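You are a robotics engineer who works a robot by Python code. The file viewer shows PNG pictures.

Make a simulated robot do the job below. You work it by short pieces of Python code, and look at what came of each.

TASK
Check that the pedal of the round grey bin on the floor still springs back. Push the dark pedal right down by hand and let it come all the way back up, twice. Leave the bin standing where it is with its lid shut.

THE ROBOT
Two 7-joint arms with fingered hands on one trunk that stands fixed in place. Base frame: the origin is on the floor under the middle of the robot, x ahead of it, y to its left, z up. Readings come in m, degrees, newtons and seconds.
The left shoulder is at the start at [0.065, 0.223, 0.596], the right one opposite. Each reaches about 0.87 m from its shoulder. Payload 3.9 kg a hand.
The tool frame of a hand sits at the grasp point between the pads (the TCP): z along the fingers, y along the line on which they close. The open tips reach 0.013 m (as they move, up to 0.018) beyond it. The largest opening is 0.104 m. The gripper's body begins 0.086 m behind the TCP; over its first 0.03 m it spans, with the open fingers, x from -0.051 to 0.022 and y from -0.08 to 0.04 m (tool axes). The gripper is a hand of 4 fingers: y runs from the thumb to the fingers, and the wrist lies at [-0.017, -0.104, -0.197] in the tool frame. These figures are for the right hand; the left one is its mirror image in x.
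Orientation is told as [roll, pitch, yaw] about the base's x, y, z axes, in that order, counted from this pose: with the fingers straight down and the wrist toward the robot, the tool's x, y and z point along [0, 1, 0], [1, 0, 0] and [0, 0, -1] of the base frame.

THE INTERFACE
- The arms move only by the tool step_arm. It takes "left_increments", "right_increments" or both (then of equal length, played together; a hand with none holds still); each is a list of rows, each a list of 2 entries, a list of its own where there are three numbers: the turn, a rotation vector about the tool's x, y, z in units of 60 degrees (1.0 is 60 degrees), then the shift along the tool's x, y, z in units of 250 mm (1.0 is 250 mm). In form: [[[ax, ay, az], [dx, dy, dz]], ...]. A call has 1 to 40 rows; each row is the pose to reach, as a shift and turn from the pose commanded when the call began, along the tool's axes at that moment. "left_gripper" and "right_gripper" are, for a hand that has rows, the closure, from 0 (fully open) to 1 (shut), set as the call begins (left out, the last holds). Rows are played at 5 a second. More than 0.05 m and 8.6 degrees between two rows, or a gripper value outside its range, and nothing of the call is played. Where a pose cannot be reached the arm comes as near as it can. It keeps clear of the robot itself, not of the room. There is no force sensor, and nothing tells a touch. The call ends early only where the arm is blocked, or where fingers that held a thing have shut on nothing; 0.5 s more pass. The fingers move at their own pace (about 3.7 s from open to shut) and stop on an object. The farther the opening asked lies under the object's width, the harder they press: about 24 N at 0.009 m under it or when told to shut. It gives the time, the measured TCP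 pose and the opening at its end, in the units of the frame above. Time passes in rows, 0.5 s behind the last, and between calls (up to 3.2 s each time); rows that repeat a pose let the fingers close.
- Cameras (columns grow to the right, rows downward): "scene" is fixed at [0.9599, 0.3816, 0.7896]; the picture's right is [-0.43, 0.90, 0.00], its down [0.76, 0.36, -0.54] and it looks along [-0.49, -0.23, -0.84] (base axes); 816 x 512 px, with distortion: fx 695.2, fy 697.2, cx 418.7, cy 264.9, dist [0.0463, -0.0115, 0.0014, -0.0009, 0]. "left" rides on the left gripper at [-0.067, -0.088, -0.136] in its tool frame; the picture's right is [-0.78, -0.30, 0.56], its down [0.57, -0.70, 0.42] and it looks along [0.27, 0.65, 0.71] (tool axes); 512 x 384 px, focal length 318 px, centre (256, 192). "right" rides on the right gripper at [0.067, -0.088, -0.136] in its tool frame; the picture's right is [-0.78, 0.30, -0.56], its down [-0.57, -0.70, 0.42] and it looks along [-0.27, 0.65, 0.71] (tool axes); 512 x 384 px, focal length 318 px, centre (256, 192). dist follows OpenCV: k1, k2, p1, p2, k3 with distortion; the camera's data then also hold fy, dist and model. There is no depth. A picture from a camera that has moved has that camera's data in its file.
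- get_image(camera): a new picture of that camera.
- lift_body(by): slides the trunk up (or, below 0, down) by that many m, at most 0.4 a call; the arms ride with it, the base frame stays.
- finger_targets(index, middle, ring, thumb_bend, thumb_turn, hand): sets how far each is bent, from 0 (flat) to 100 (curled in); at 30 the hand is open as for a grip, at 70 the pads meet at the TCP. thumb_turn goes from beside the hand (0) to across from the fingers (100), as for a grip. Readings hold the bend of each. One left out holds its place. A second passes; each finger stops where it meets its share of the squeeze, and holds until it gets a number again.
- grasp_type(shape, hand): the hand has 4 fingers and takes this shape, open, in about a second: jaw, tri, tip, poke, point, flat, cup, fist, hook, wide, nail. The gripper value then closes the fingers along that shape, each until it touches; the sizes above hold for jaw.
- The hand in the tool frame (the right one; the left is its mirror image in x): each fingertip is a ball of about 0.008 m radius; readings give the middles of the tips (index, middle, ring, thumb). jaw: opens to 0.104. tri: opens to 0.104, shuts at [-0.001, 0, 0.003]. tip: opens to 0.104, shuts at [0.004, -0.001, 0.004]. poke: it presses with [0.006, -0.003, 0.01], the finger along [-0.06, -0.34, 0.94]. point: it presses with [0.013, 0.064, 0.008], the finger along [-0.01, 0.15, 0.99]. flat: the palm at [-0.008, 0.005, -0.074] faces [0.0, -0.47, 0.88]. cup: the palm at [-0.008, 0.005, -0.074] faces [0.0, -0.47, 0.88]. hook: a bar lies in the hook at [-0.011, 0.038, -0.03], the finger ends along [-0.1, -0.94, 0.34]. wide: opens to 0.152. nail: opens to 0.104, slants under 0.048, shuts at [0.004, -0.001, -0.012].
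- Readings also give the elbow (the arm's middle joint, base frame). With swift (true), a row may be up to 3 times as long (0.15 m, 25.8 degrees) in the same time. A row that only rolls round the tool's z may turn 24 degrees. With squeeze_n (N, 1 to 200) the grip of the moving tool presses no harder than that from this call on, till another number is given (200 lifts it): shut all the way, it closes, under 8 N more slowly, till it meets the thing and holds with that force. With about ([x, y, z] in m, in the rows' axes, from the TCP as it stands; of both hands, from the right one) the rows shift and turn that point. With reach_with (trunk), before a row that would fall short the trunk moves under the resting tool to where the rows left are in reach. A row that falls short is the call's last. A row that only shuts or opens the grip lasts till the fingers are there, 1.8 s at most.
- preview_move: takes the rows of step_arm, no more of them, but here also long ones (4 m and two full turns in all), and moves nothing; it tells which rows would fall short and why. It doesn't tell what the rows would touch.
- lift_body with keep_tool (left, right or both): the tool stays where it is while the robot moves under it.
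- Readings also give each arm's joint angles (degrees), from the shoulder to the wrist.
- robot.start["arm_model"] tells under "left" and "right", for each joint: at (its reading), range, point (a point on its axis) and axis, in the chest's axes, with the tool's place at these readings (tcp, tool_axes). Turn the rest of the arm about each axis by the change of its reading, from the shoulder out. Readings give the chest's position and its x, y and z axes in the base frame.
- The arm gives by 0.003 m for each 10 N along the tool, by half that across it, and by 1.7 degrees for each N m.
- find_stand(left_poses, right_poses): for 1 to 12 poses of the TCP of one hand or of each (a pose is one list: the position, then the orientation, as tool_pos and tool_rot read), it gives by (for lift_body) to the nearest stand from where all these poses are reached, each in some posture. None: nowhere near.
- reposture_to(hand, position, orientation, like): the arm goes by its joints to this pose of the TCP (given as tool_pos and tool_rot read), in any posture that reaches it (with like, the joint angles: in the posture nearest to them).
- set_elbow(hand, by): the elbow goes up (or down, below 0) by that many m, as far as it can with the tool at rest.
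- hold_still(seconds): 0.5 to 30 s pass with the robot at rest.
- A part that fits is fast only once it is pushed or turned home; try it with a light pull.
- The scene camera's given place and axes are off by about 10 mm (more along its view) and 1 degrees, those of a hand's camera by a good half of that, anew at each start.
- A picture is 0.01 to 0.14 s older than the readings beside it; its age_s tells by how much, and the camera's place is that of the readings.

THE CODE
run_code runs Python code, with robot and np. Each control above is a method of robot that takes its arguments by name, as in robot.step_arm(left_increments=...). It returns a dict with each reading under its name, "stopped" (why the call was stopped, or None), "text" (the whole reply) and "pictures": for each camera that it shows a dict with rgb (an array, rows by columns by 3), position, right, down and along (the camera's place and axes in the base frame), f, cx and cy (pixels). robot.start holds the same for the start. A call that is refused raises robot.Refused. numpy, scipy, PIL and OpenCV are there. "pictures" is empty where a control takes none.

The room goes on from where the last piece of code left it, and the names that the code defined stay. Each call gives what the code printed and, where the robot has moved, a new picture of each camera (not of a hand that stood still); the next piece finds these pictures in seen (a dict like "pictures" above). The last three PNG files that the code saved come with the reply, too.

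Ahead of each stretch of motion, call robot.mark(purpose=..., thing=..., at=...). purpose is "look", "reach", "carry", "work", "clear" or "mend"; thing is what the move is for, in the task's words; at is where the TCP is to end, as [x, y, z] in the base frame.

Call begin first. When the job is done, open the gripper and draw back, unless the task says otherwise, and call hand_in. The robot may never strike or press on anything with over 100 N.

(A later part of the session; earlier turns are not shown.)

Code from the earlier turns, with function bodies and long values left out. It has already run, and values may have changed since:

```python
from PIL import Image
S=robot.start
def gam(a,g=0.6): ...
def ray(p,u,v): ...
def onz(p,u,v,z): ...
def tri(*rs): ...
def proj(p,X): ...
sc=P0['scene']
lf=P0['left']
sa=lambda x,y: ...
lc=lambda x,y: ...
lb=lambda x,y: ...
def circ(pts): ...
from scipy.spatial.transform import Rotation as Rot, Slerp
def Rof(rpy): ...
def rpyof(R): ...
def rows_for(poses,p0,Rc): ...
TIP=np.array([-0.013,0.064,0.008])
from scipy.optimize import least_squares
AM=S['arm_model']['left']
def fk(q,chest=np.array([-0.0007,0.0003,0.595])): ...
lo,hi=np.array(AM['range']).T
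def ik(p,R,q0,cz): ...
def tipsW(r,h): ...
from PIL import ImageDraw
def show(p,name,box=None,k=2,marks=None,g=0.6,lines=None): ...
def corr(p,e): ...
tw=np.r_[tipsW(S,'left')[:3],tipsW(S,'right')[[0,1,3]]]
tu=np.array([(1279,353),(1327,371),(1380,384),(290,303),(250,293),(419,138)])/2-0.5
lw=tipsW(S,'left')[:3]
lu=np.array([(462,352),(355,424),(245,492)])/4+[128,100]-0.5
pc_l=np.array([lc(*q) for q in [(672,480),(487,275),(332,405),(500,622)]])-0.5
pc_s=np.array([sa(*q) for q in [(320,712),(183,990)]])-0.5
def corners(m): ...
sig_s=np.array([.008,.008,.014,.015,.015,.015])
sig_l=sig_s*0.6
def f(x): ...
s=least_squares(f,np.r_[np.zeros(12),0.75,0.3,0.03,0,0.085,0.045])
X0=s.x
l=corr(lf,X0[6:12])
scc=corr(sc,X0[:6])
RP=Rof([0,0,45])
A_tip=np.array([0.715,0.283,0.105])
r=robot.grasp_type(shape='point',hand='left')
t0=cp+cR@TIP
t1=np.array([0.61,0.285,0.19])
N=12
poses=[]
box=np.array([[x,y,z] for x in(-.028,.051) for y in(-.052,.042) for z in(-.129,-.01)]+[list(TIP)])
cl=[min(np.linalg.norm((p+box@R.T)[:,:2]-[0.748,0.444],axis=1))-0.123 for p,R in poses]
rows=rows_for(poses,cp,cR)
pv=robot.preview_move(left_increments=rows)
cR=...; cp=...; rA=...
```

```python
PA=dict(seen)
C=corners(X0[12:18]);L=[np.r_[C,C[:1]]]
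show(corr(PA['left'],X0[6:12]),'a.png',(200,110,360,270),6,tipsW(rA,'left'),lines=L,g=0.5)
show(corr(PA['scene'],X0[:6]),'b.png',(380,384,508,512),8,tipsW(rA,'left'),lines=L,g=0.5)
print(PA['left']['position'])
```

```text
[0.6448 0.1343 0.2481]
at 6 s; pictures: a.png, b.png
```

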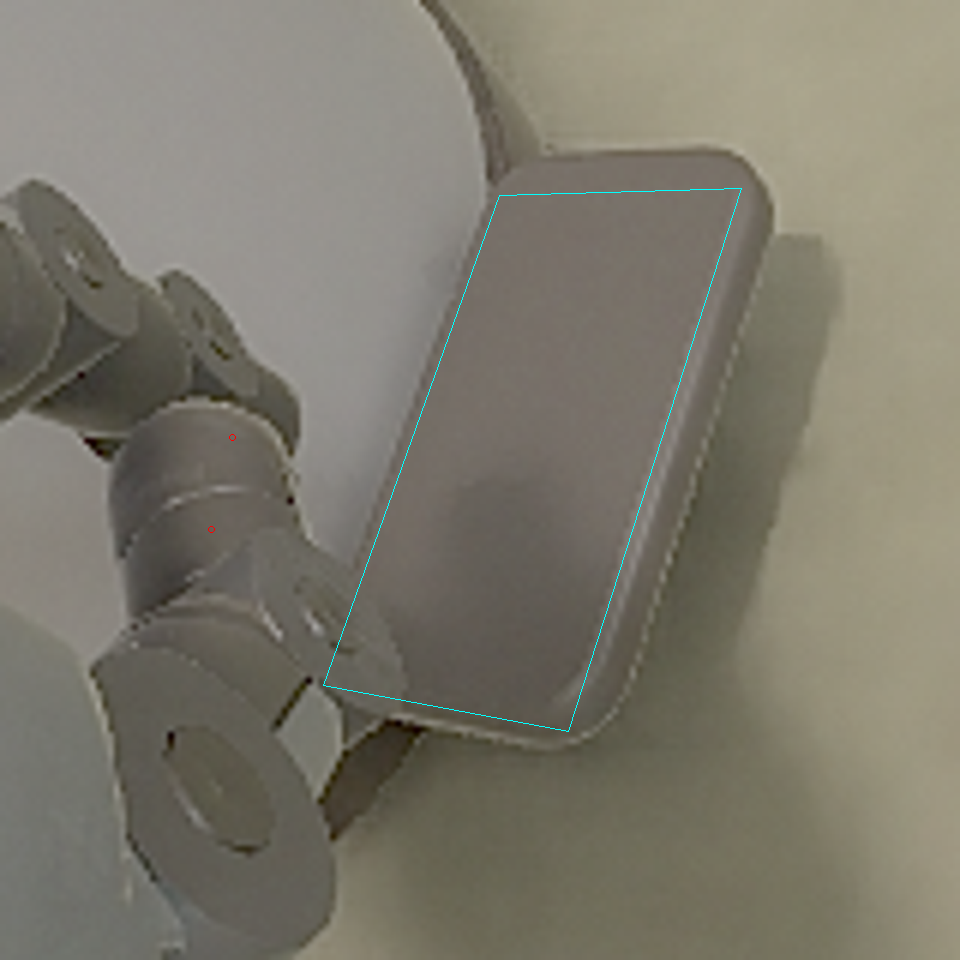

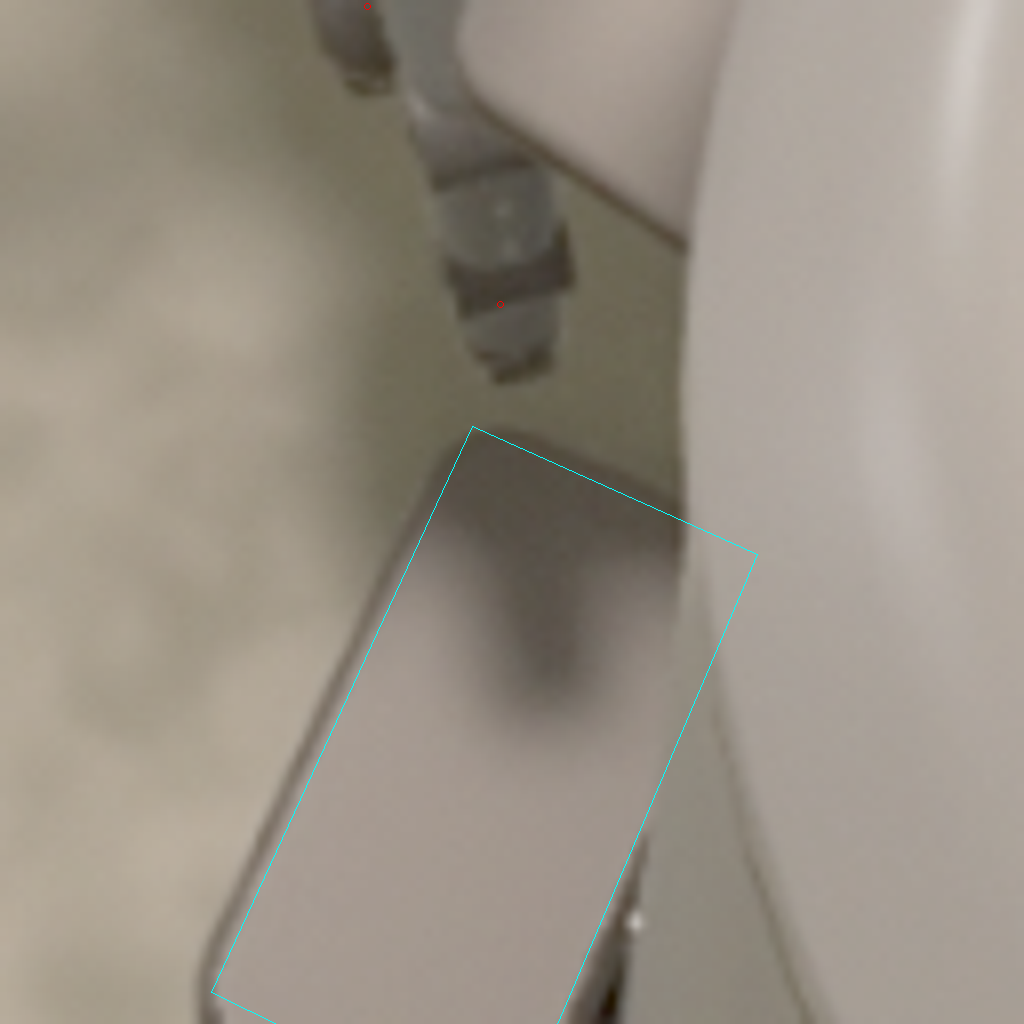

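```python
def cv_(pts,box,k): return np.array(pts,float)/k+box-0.5
# edges: 0 outer,1 far,2 inner,3 near
obs=[('l',PA['left'],1,cv_([(560,154),(700,149)],(200,110),6)),('l',PA['left'],2,cv_([(480,225),(370,520)],(200,110),6)),('l',PA['left'],0,cv_([(747,240),(603,660)],(200,110),6)),
('l',lf,1,cv_([(350,372),(455,287)],(260,60),8)),('l',lf,0,cv_([(520,292),(660,450)],(260,60),8)),('l',lf,3,cv_([(530,602),(650,512)],(260,60),8)),('l',lf,2,cv_([(345,440),(460,590)],(260,60),8)),
('s',sc,0,cv_([(430,475),(210,935)],(380,384),8)),('s',sc,3,cv_([(530,435),(675,500)],(380,384),8)),('s',sc,2,cv_([(645,835),(565,1020)],(380,384),8))]
tw2=np.r_[tw,tipsW(rA,'left')[[0,3]]];tu2=np.r_[tu,cv_([(512,330),(358,42)],(380,384),8)]
def f(x):
    s=corr(sc,x[:6]);l=corr(lf,x[6:12]);C=corners(x[12:18]);C[:2,2]+=x[18];C[2:,2]-=x[18]
    out=[(proj(s,tw2)-tu2).ravel()/2,(proj(l,lw)-lu).ravel()/2,x[:6]/sig_s,x[6:12]/sig_l,[x[18]/0.004]]
    for c,p,e,pts in obs:
        a,b=proj(corr(p,x[:6] if c=='s' else x[6:12]),C[[e,(e+1)%4]]);d=(b-a)/np.linalg.norm(b-a)
        out.append((pts-a)@np.array([-d[1],d[0]]))
    return np.concatenate(out)
s=least_squares(f,np.r_[X0,0]);X1=s.x
print(s.x,s.cost);print(np.sqrt(np.diag(np.linalg.inv(s.jac.T@s.jac))));print(corners(X1[12:18]))
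la=corr(PA['left'],X1[6:12]);yo=corners(X1[12:18])[0,1]
for q in cv_([(765,260),(635,675)],(200,110),6):
    o,d=ray(la,*q);print('bottom edge',o+d*(yo-o[1])/d[1])
for q in cv_([(838,290),(745,620)],(200,110),6): print('shadow',onz(la,*q,0))
for z in (0.055,0.02,0.008):
    print(robot.preview_move(left_increments=rows_for([(np.array([0.738,0.288,z])-RP@TIP,RP)],cp,cR))['text'])
```

```text
[-0.0023 -0.0032 -0.001   0.0211 -0.0096  0.0058  0.0002 -0.0081  0.0012
  0.0106 -0.0001 -0.0005  0.7491  0.2931  0.0452 -0.0053  0.0928  0.0469
 -0.0002] 8.062750492465698
[0.006  0.0052 0.002  0.0074 0.008  0.0027 0.0016 0.0014 0.0044 0.0051
 0.0049 0.0075 0.0012 0.0011 0.0018 0.0126 0.0019 0.0008 0.0008]
[[0.7025 0.2699 0.0452]
 [0.7954 0.2694 0.0452]
 [0.7956 0.3163 0.0452]
 [0.7028 0.3168 0.0452]]
bottom edge [0.7814 0.2699 0.0375]
bottom edge [0.717  0.2699 0.0368]
shadow [0.7984 0.2786 0.    ]
shadow [0.7397 0.2772 0.    ]
every row is in reach
left fingertips at the last pose, as now bent (base frame): [[0.737, 0.288, 0.063], [0.671, 0.255, 0.118], [0.655, 0.266, 0.124], [0.718, 0.26, 0.088]]
every row is in reach
left fingertips at the last pose, as now bent (base frame): [[0.737, 0.288, 0.028], [0.671, 0.255, 0.083], [0.655, 0.266, 0.089], [0.718, 0.26, 0.053]]
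every row is in reach
left fingertips at the last pose, as now bent (base frame): [[0.737, 0.288, 0.016], [0.671, 0.255, 0.071], [0.655, 0.266, 0.077], [0.718, 0.26, 0.041]]
at 6 s; pictures: scene
```

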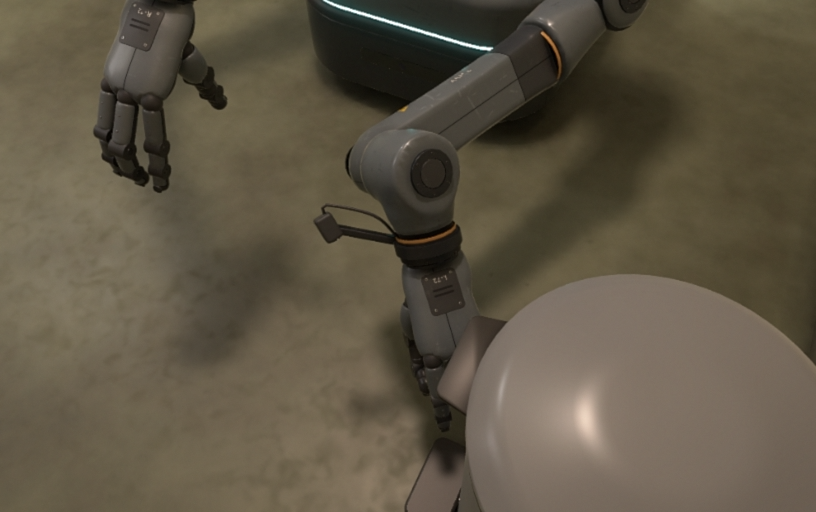

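```python
def go(tips,R=None):
    global cp,cR
    R=RP if R is None else R
    poses=[(np.array(t)-R@TIP,R) for t in tips]
    r=robot.step_arm(left_increments=rows_for(poses,cp,cR));cp,cR=poses[-1]
    print('t',r['time'],'stopped',r['stopped'],'cmd',cp,'meas',r['left_tool_pos'],'diff',np.array(r['left_tool_pos'])-cp,r['left_tool_rot'],'bend',r['left_bend'],'tip tool',r['left_fingertips'][0],'tip',tipsW(r,'left')[0],'chest',r['chest position'])
    return r
PX,PY=0.738,0.291
at=lambda z:[float(v) for v in np.array([PX,PY,z])-RP@TIP]
robot.mark(purpose='reach',thing='dark pedal of the bin',at=at(0.055))
rB=go([(0.720,0.285,0.099),(0.730,0.288,0.085),(0.736,0.290,0.068),(PX,PY,0.055)])
PB={c:robot.get_image(camera=c)['pictures'][c] for c in('left','scene')}
robot.mark(purpose='work',thing='dark pedal of the bin (first press)',at=at(0.025))
r1=go([(PX,PY,z) for z in (0.049,0.044,0.040,0.036,0.032,0.028,0.025)])
show(PB['left'],'a.png',k=2)
```

```text
t 6.9 stopped None cmd [0.6836 0.2549 0.063 ] meas [0.6837, 0.2556, 0.0621] diff [ 0.0001  0.0007 -0.0009] [0.1, -0.2, 44.8] bend [29.0, 100.0, 100.0, 100.0, 87.0] tip tool [-0.0128, 0.0629, -0.0006] tip [0.7374 0.2908 0.0629] chest [-0.0, 0.0004, 0.5495]
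t 8.8 stopped None cmd [0.6836 0.2549 0.033 ] meas [0.6865, 0.2536, 0.0415] diff [ 0.0029 -0.0013  0.0085] [-0.6, -2.3, 44.9] bend [29.0, 100.0, 100.0, 100.0, 87.0] tip tool [-0.0129, 0.064, -0.0012] tip [0.7409 0.2896 0.0454] chest [-0.0005, -0.0019, 0.5499]
at 9 s; pictures: scene, left, a.png
```

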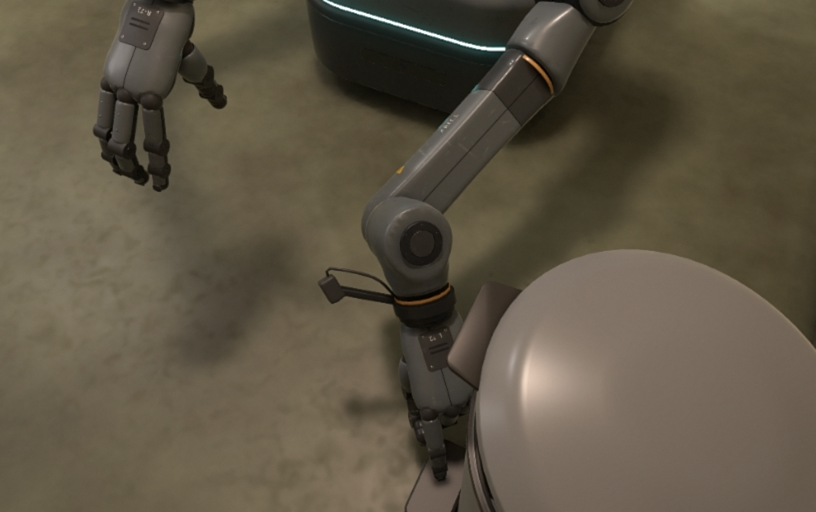

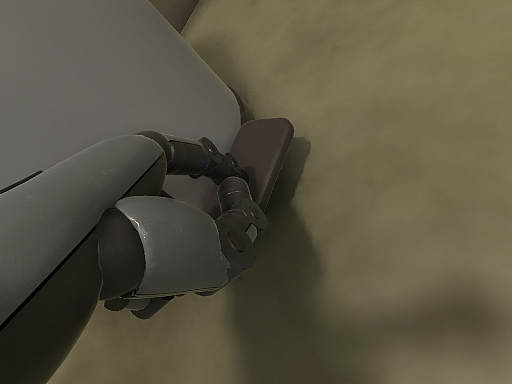

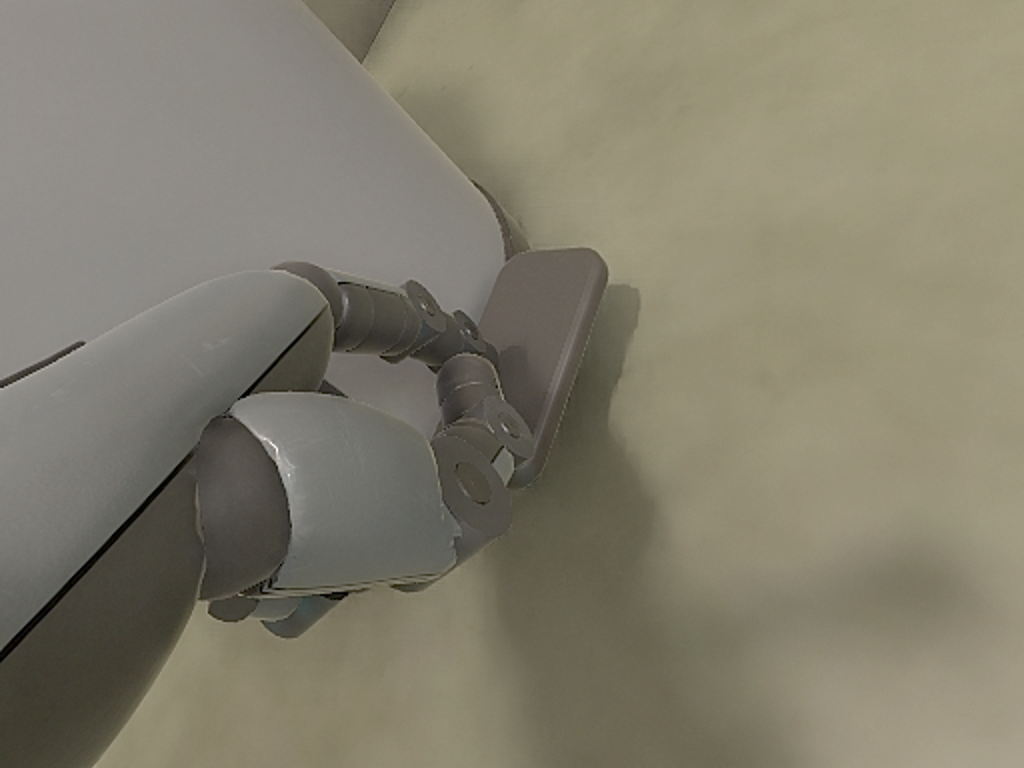

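```python
P1=dict(seen)
g=robot.get_image(camera='scene');print(g['text'])
def side(ps,box,k,name,g=0.5):
    ims=[Image.fromarray(gam(p['rgb'],g)).crop(box) for p in ps]
    ims=[i.resize((i.width*k,i.height*k),Image.BICUBIC) for i in ims]
    Image.fromarray(np.concatenate([np.array(i) for i in ims],1)).save(name)
side([PB['scene'],P1['scene'],g['pictures']['scene']],(390,340,520,512),4,'a.png')
C=corners(X1[12:18]);Lp=lambda dz:[np.r_[C,C[:1]]-[0,0,dz]]
th=np.linspace(0,2*np.pi,100);ring=np.c_[0.749+0.1225*np.cos(th),0.444+0.1225*np.sin(th),0*th]
show(corr(PB['left'],X1[6:12]),'b.png',(180,70,340,260),5,lines=Lp(0)+[ring],g=0.5)
show(corr(P1['left'],X1[6:12]),'c.png',(180,70,340,260),5,lines=Lp(0)+[ring],g=0.5)
```

```text
taken
at 9 s; pictures: a.png, b.png, c.png
```

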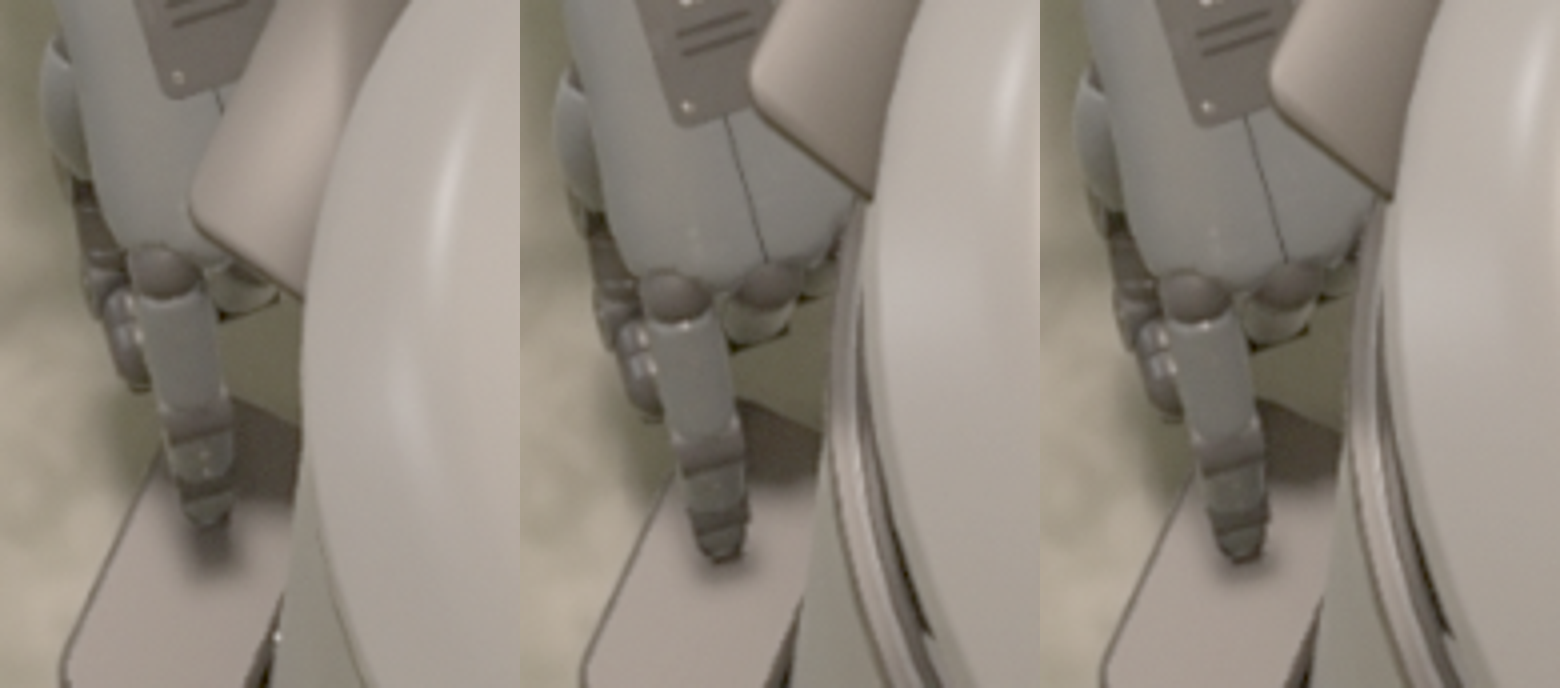

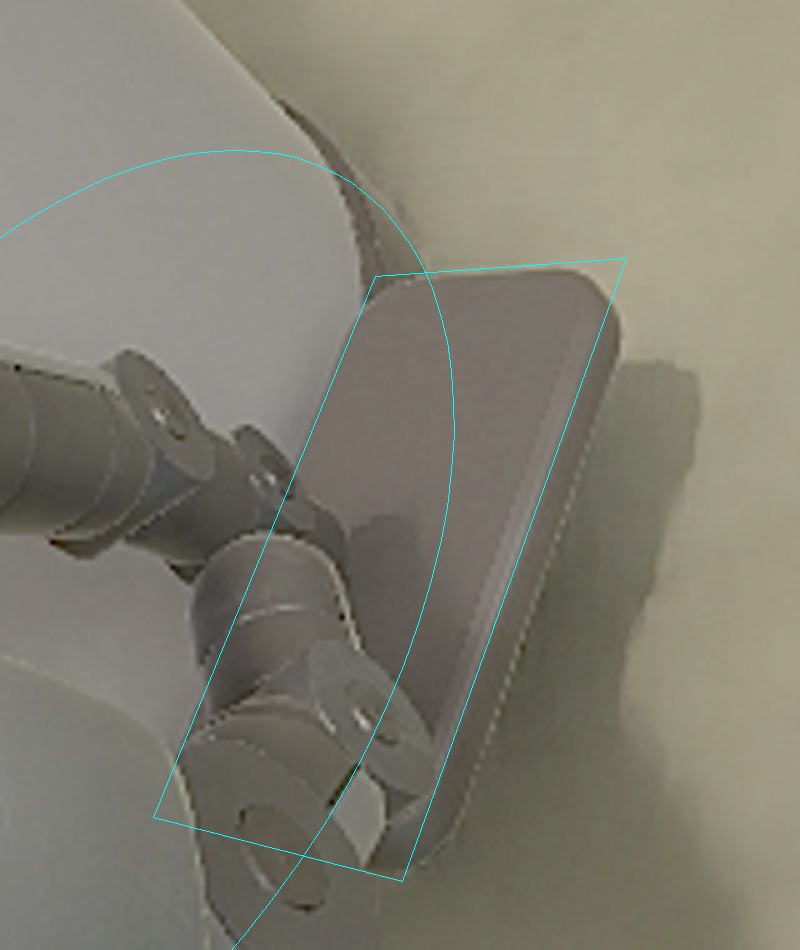

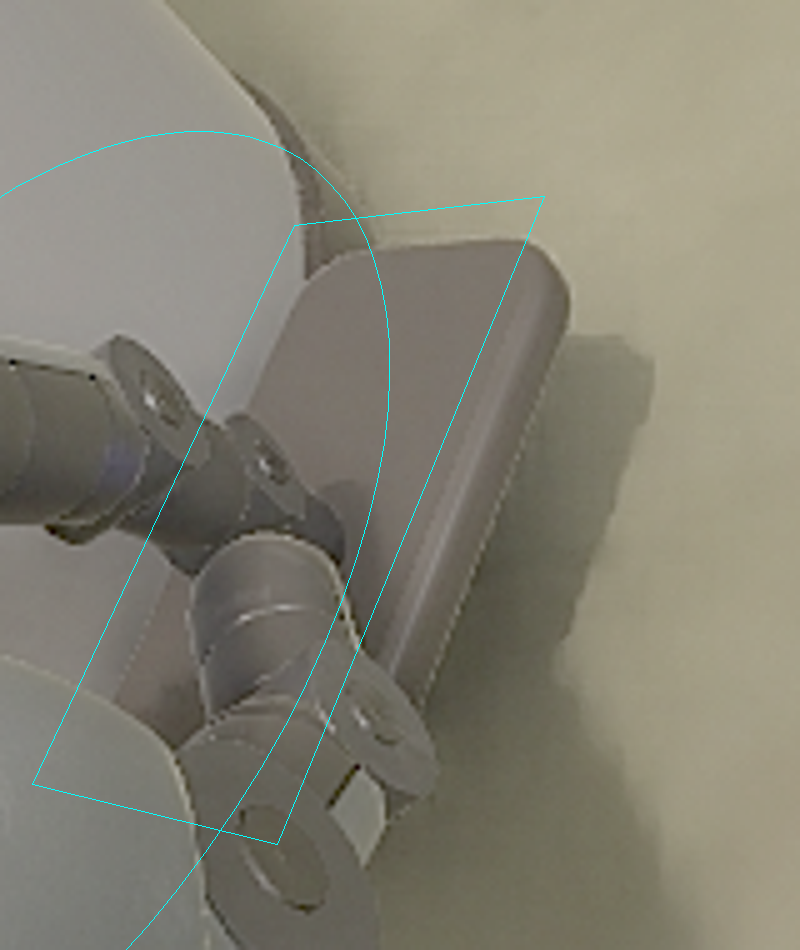

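```python
robot.mark(purpose='work',thing='dark pedal of the bin (first press)',at=at(0.011))
r2=go([(PX,PY,z) for z in (0.0215,0.018,0.0145,0.011)])
print(r2['left_joint angles'])
```

```text
t 10.2 stopped None cmd [0.6836 0.2549 0.019 ] meas [0.6874, 0.2538, 0.0269] diff [ 0.0038 -0.0011  0.0079] [-0.2, -2.2, 44.9] bend [28.0, 100.0, 100.0, 100.0, 87.0] tip tool [-0.0129, 0.064, -0.0012] tip [0.7418 0.2898 0.0306] chest [-0.0002, -0.0018, 0.5498]
[36.7, 10.5, -31.2, 38.0, -12.4, -56.0, 85.9]
at 10 s; pictures: scene, left
```

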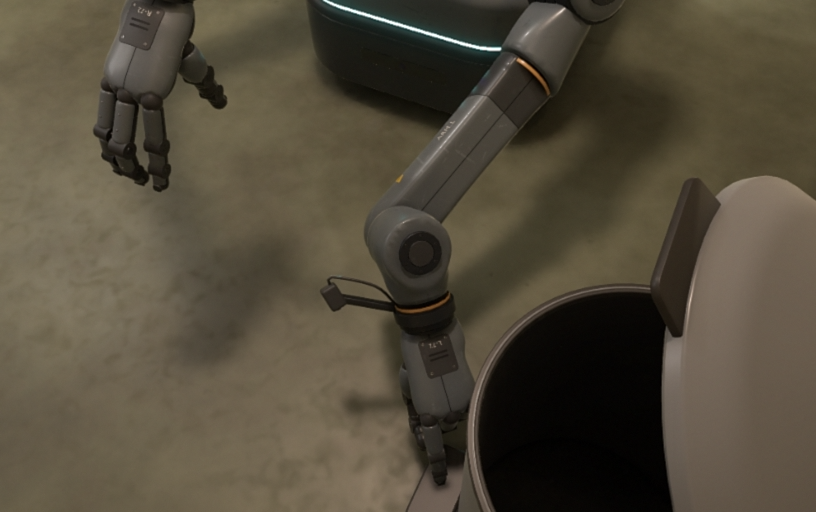

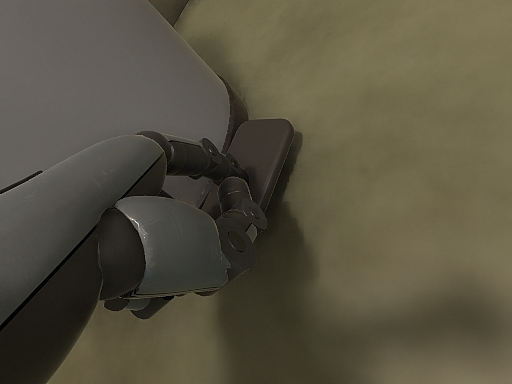

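```python
P2=dict(seen)
tips=[(PX,PY,z) for z in (0.0075,0.004,0.001)]
pv=robot.preview_move(left_increments=rows_for([(np.array(t)-RP@TIP,RP) for t in tips+[(PX,PY,-0.006)]],cp,cR));print(pv['text'])
robot.mark(purpose='work',thing='dark pedal of the bin (first press)',at=at(0.001))
r3=go(tips)
print(r3['left_joint angles'])
```

```text
every row is in reach
left fingertips at the last pose, as now bent (base frame): [[0.738, 0.291, 0.002], [0.671, 0.258, 0.057], [0.655, 0.269, 0.063], [0.718, 0.263, 0.027]]
t 11.8 stopped None cmd [0.6836 0.2549 0.009 ] meas [0.6882, 0.256, 0.0192] diff [0.0046 0.0011 0.0102] [-0.4, -2.1, 45.1] bend [29.0, 100.0, 100.0, 100.0, 87.0] tip tool [-0.0131, 0.0628, -0.0003] tip [0.7418 0.2912 0.0219] chest [-0.0006, -0.0019, 0.55]
[37.8, 9.8, -31.8, 34.5, -12.3, -53.9, 87.1]
at 12 s; pictures: scene, left
```

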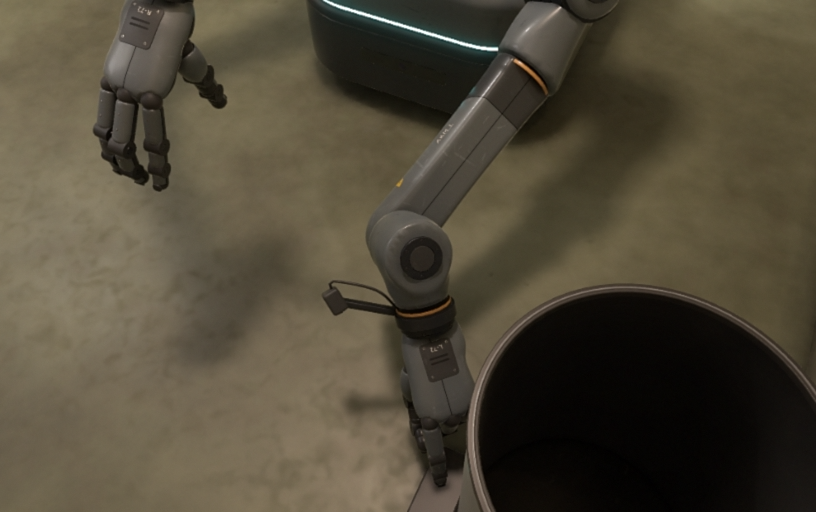

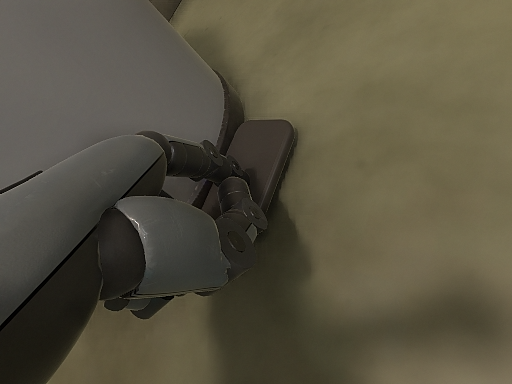

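```python
P3=dict(seen)
robot.mark(purpose='work',thing='dark pedal of the bin (first press)',at=at(-0.003))
r4=go([(PX,PY,z) for z in (-0.001,-0.003)])
P4={c:robot.get_image(camera=c)['pictures'][c] for c in('left','scene')}
side([P2['left'],P3['left'],P4['left']],(190,60,320,260),4,'a.png')
side([P2['scene'],P3['scene'],P4['scene']],(390,340,520,512),4,'b.png')
```

```text
t 12.4 stopped None cmd [0.6836 0.2549 0.005 ] meas [0.6888, 0.257, 0.0195] diff [0.0052 0.0021 0.0145] [-0.7, -3.3, 45.4] bend [30.0, 100.0, 100.0, 100.0, 87.0] tip tool [-0.0126, 0.0618, -0.0001] tip [0.7411 0.2921 0.0233] chest [-0.0012, -0.0011, 0.5505]
at 12 s; pictures: scene, left, a.png, b.png
```

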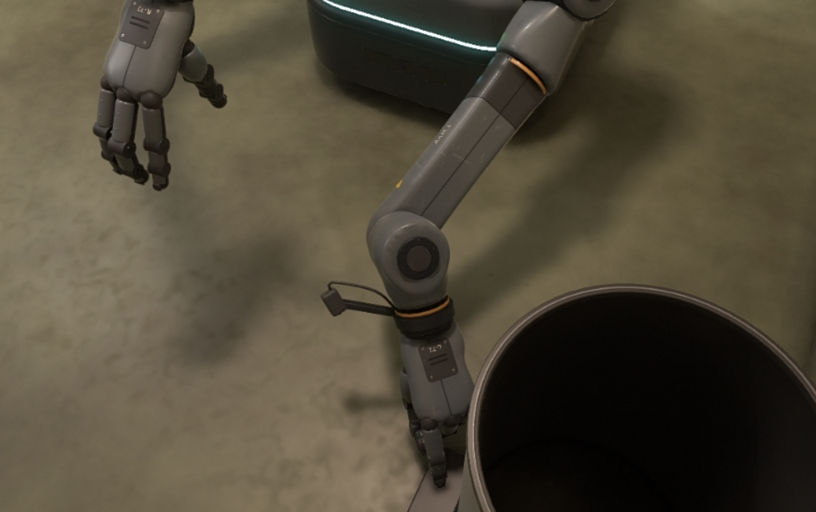

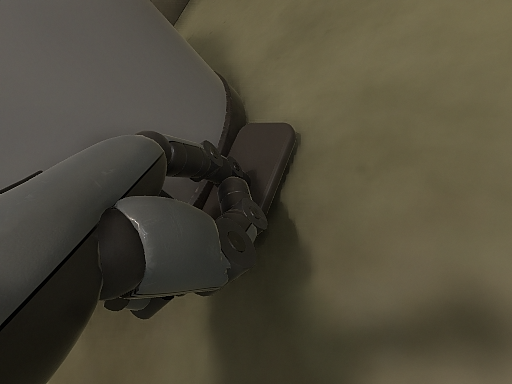

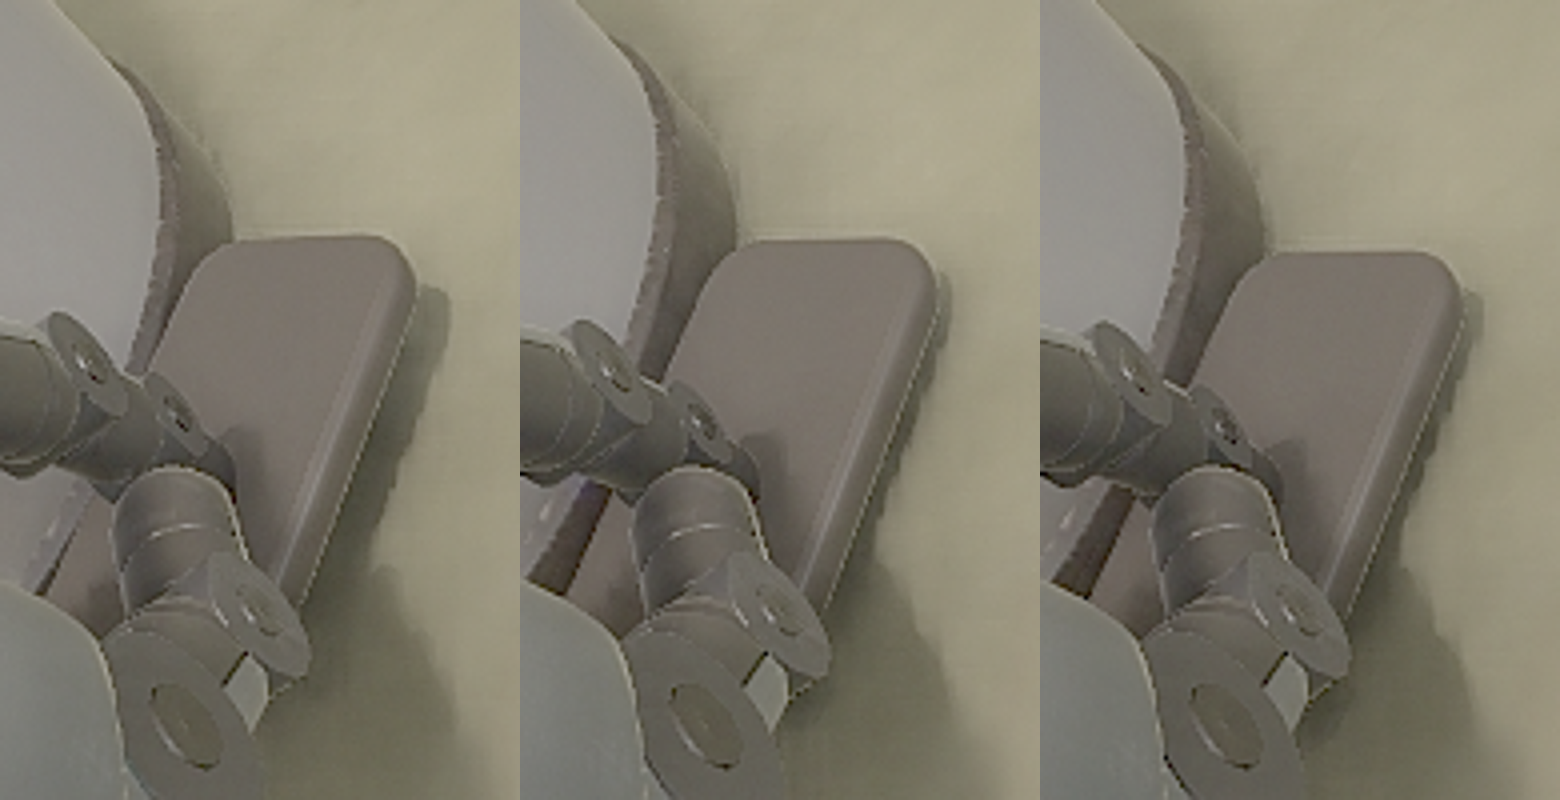

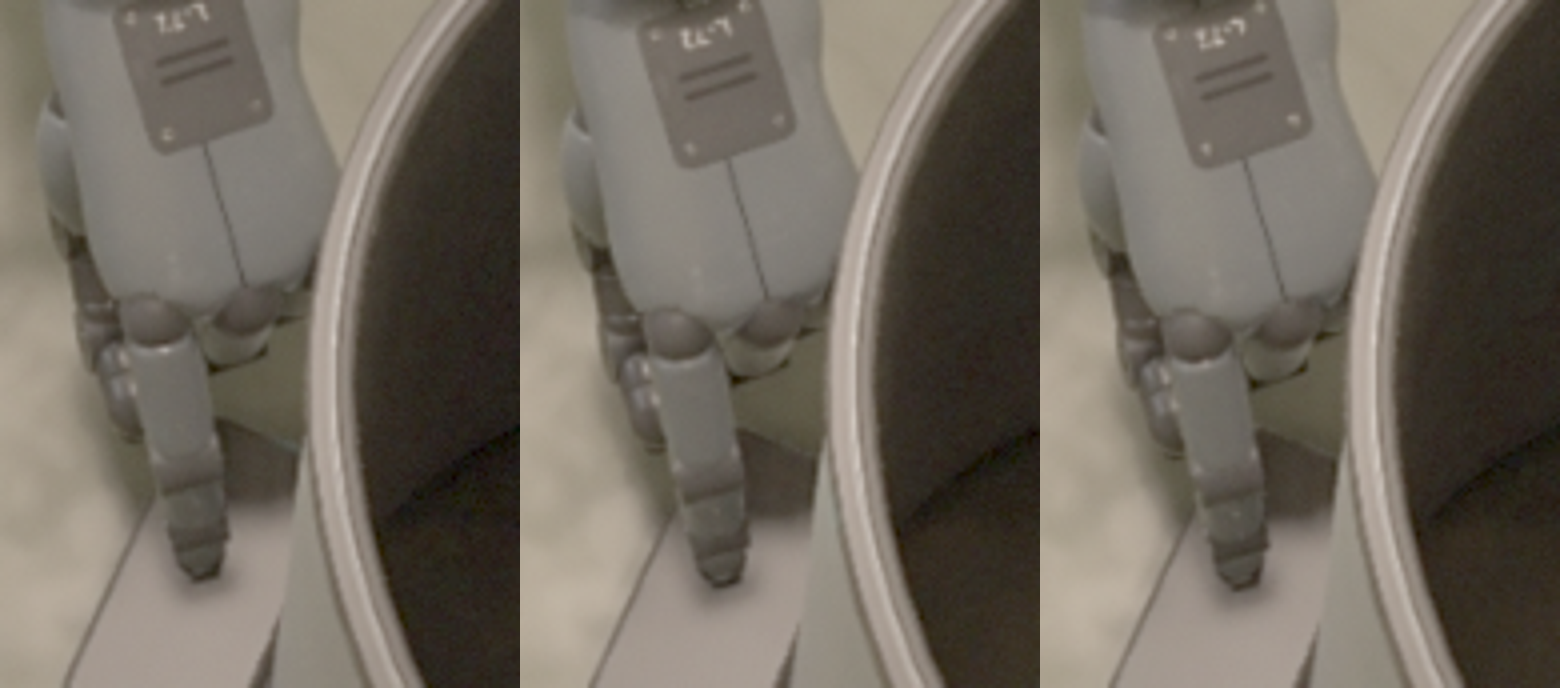

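```python
def ease(a,b,n): return [a+(b-a)*(0.5*u+0.5*u*u*(3-2*u)) for u in np.arange(1,n+1)/n]
robot.mark(purpose='work',thing='dark pedal of the bin (let it come back up)',at=at(0.058))
r5=go([(PX,PY,z) for z in ease(-0.003,0.058,11)])
```

```text
t 14.9 stopped None cmd [0.6836 0.2549 0.066 ] meas [0.6836, 0.2556, 0.0642] diff [ 0.      0.0007 -0.0018] [0.0, 0.0, 45.0] bend [30.0, 100.0, 100.0, 100.0, 87.0] tip tool [-0.0126, 0.0618, -0.0001] tip [0.7362 0.2904 0.0643] chest [0.0004, -0.0002, 0.5507]
at 15 s; pictures: scene, left
```

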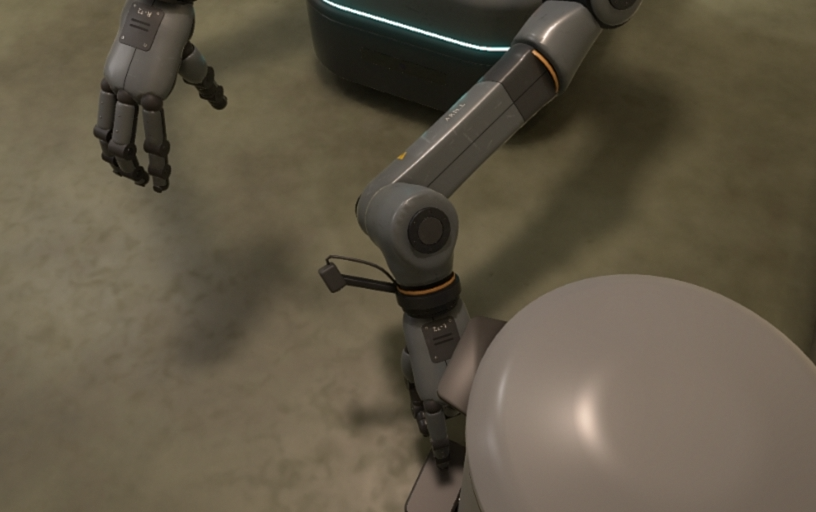

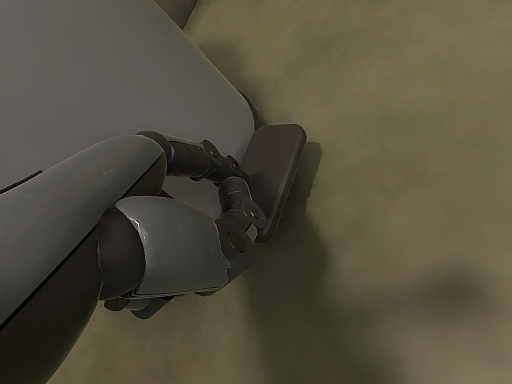

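```python
P5=dict(seen)
side([sc,PB['scene'],P5['scene']],(390,300,520,512),4,'a.png')
show(corr(P5['left'],X1[6:12]),'b.png',(180,70,340,260),5,lines=Lp(0)+[ring],g=0.5)
```

```text
at 15 s; pictures: a.png, b.png
```

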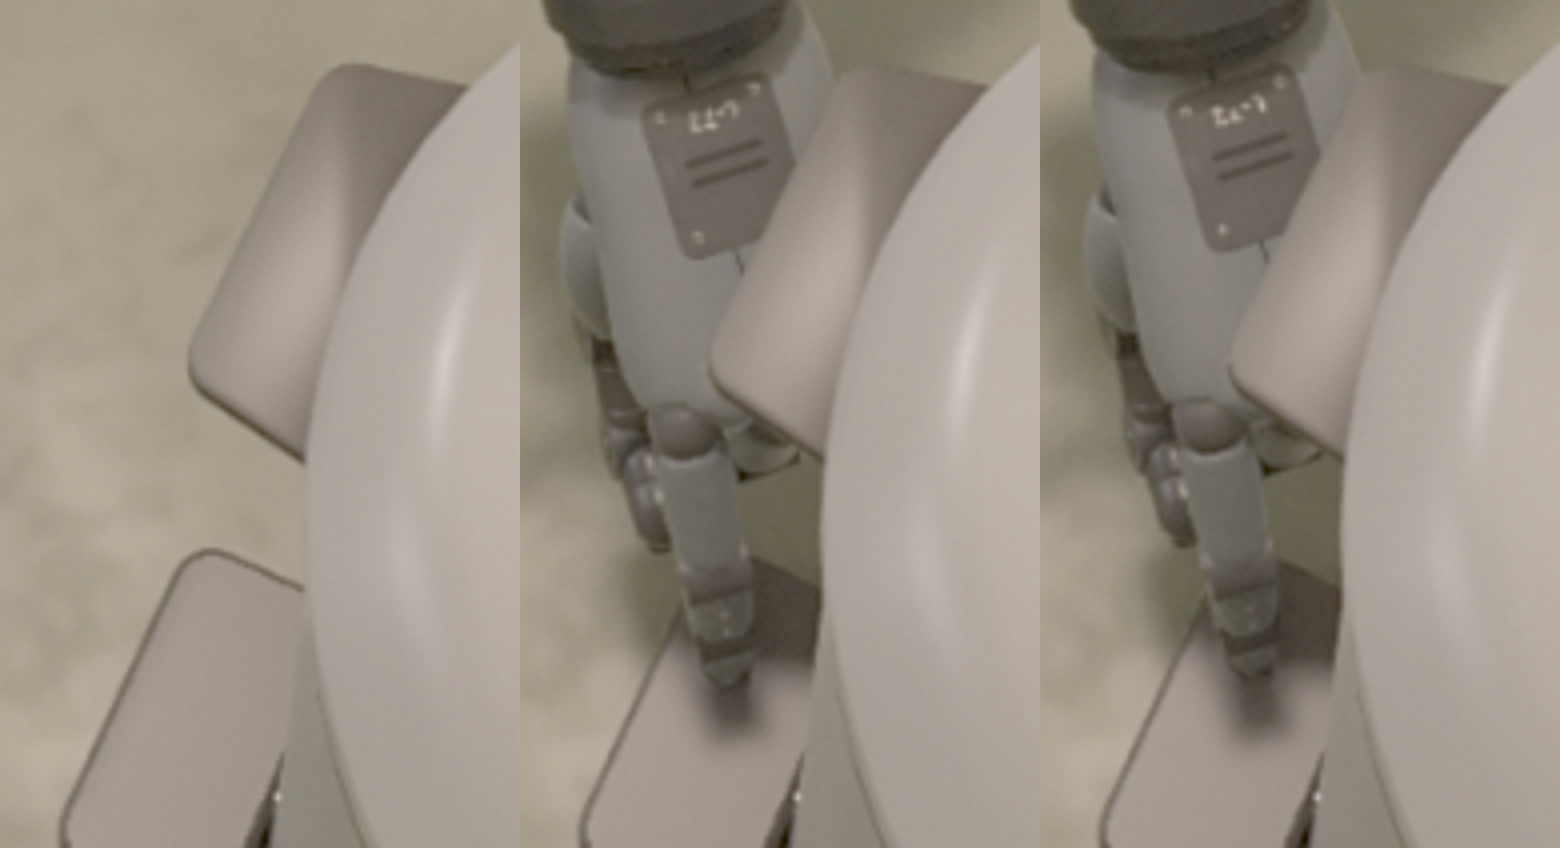

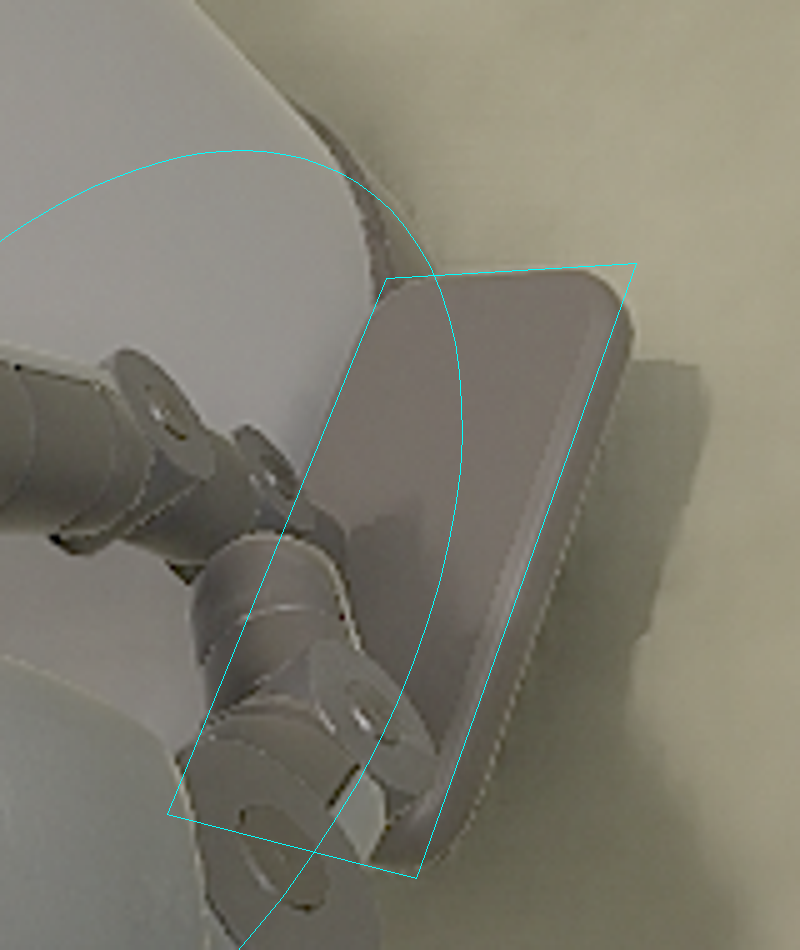

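```python
robot.mark(purpose='work',thing='dark pedal of the bin (second press)',at=at(-0.002))
r6=go([(PX,PY,z) for z in ease(0.058,-0.002,13)])
P6={c:robot.get_image(camera=c)['pictures'][c] for c in('left','scene')}
side([P4['left'],P6['left']],(190,60,320,260),4,'a.png')
```

```text
t 18.0 stopped None cmd [0.6836 0.2549 0.006 ] meas [0.6894, 0.2548, 0.0161] diff [ 0.0058 -0.0001  0.0101] [-0.6, -2.7, 45.1] bend [27.0, 100.0, 100.0, 100.0, 87.0] tip tool [-0.0131, 0.0662, -0.0017] tip [0.7453 0.2923 0.0211] chest [-0.0007, -0.001, 0.55]
at 18 s; pictures: scene, left, a.png
```

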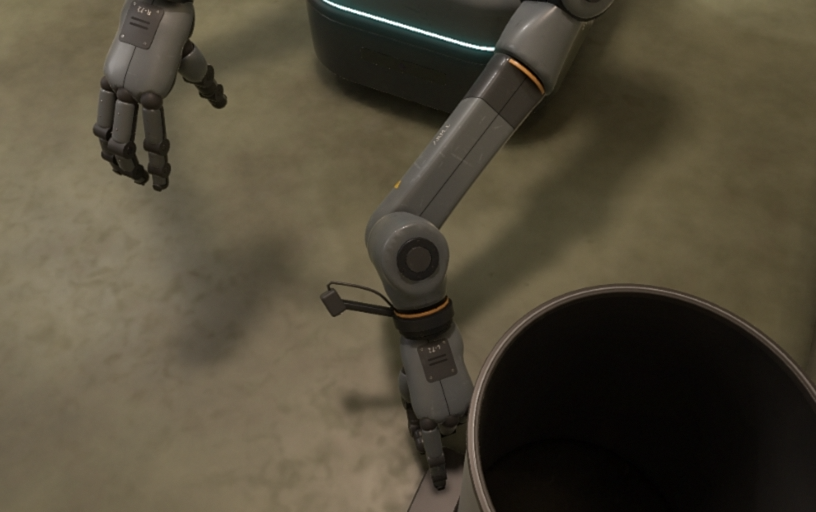

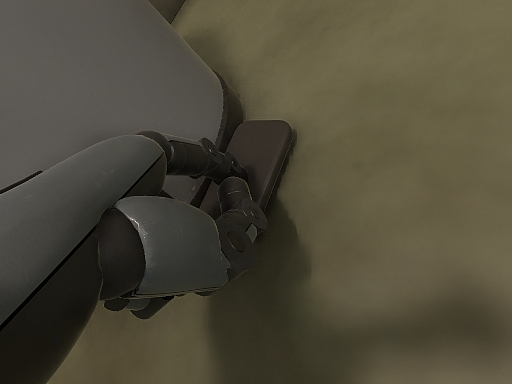

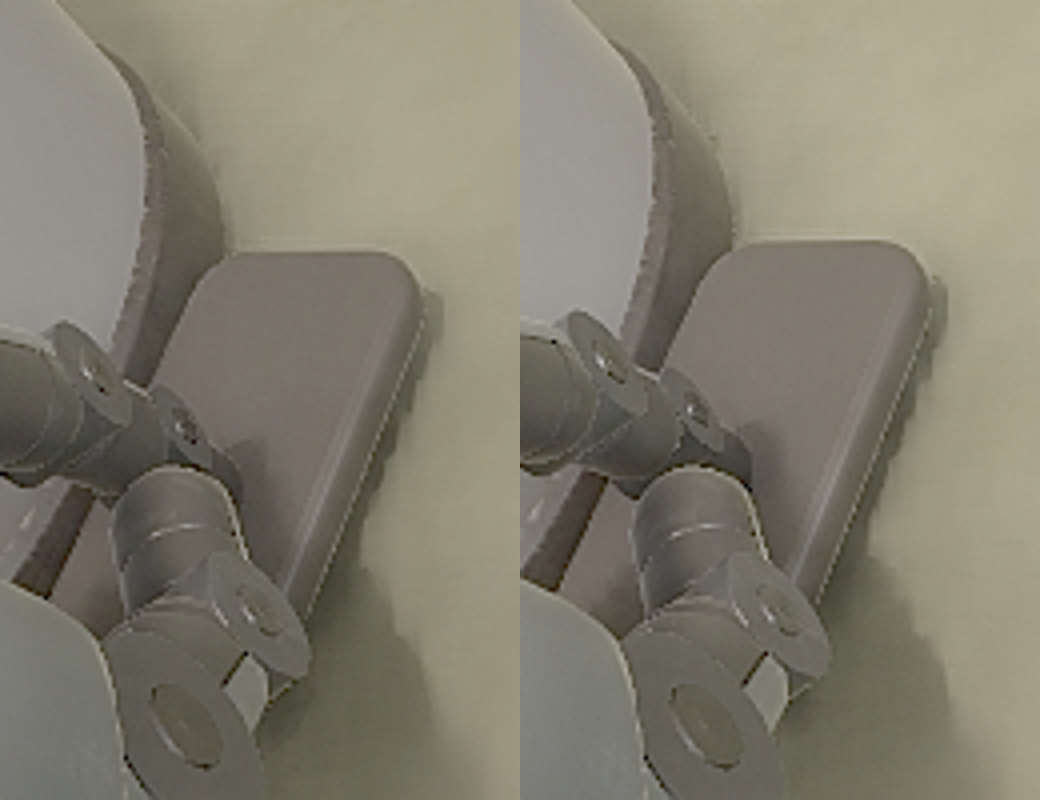

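```python
robot.mark(purpose='work',thing='dark pedal of the bin (let it come back up)',at=at(0.060))
r7=go([(PX,PY,z) for z in ease(-0.002,0.060,11)])
if r7['stopped'] is None:
    t0=np.array([PX,PY,0.060]);t1=np.array([0.71,0.27,0.13]);t2=np.array([0.60,0.26,0.18]);poses=[]
    for s_ in ease(0,1,8):
        R=Rof([0,0,45-20*s_]);t=(1-s_)**2*t0+2*s_*(1-s_)*t1+s_**2*t2;poses.append((t-R@TIP,R))
    rows=rows_for(poses,cp,cR);pv=robot.preview_move(left_increments=rows);print(pv['text'])
    if 'every row is in reach' in pv['text']:
        robot.mark(purpose='clear',thing='dark pedal of the bin',at=[float(v) for v in poses[-1][0]])
        r8=robot.step_arm(left_increments=rows,left_gripper=0);cp,cR=poses[-1]
        r9=robot.grasp_type(shape='jaw',hand='left');print(r8['stopped'],r9['text'])
PE=robot.get_image(camera='scene')['pictures']['scene']
side([sc,PE],(390,260,816,512),2,'a.png')
```

```text
t 20.6 stopped None cmd [0.6836 0.2549 0.068 ] meas [0.6836, 0.2551, 0.0674] diff [ 0.      0.0002 -0.0006] [0.0, 0.1, 45.0] bend [30.0, 100.0, 100.0, 100.0, 87.0] tip tool [-0.0129, 0.0633, 0.0002] tip [0.7375 0.2907 0.0671] chest [-0.0007, -0.0001, 0.5497]
every row is in reach
left fingertips at the last pose, as now bent (base frame): [[0.599, 0.26, 0.188], [0.525, 0.252, 0.244], [0.515, 0.268, 0.249], [0.572, 0.24, 0.213]]
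None time: 23.6
left_tool_pos: [0.5355, 0.2457, 0.1887]
left_tool_rot: [-0.3, 0.3, 25.0]
left_width: 0.0911
left_shape: jaw
left_bend: [31.0, 37.0, 35.0, 35.0, 97.0]
left_fingertips: [[-0.0117, 0.0593, 0.0022], [0.0106, 0.0514, 0.0046], [0.0345, 0.0517, 0.0025], [-0.0019, -0.0538, 0.0026]]
left_joint angles: [4.8, 25.2, -22.8, 113.4, -4.2, -84.5, 54.3]
left_elbow: [0.124, 0.337, 0.285]
right_tool_pos: [0.6019, -0.063, 0.2713]
right_tool_rot: [0.0, -0.1, 0.0]
right_width: 0.1038
right_shape: jaw
right_bend: [30.0, 30.0, 30.0, 30.0, 98.0]
right_fingertips: [[0.0123, 0.059, 0.0026], [-0.0117, 0.0604, 0.0041], [-0.0355, 0.0607, 0.0004], [0.0004, -0.0604, 0.0016]]
right_joint angles: [55.9, 45.8, -51.5, 95.8, -138.9, 75.2, -123.9]
right_elbow: [0.3175, -0.3716, 0.4661]
trunk travel left (down, up): [-0.003, 0.937]
chest position: [-0.0007, -0.0001, 0.5498]
chest axes: [[1.0, 0.0, -0.0002], [0.0, 1.0, 0.0], [0.0002, 0.0, 1.0]]
at 24 s; pictures: scene, left, a.png
```

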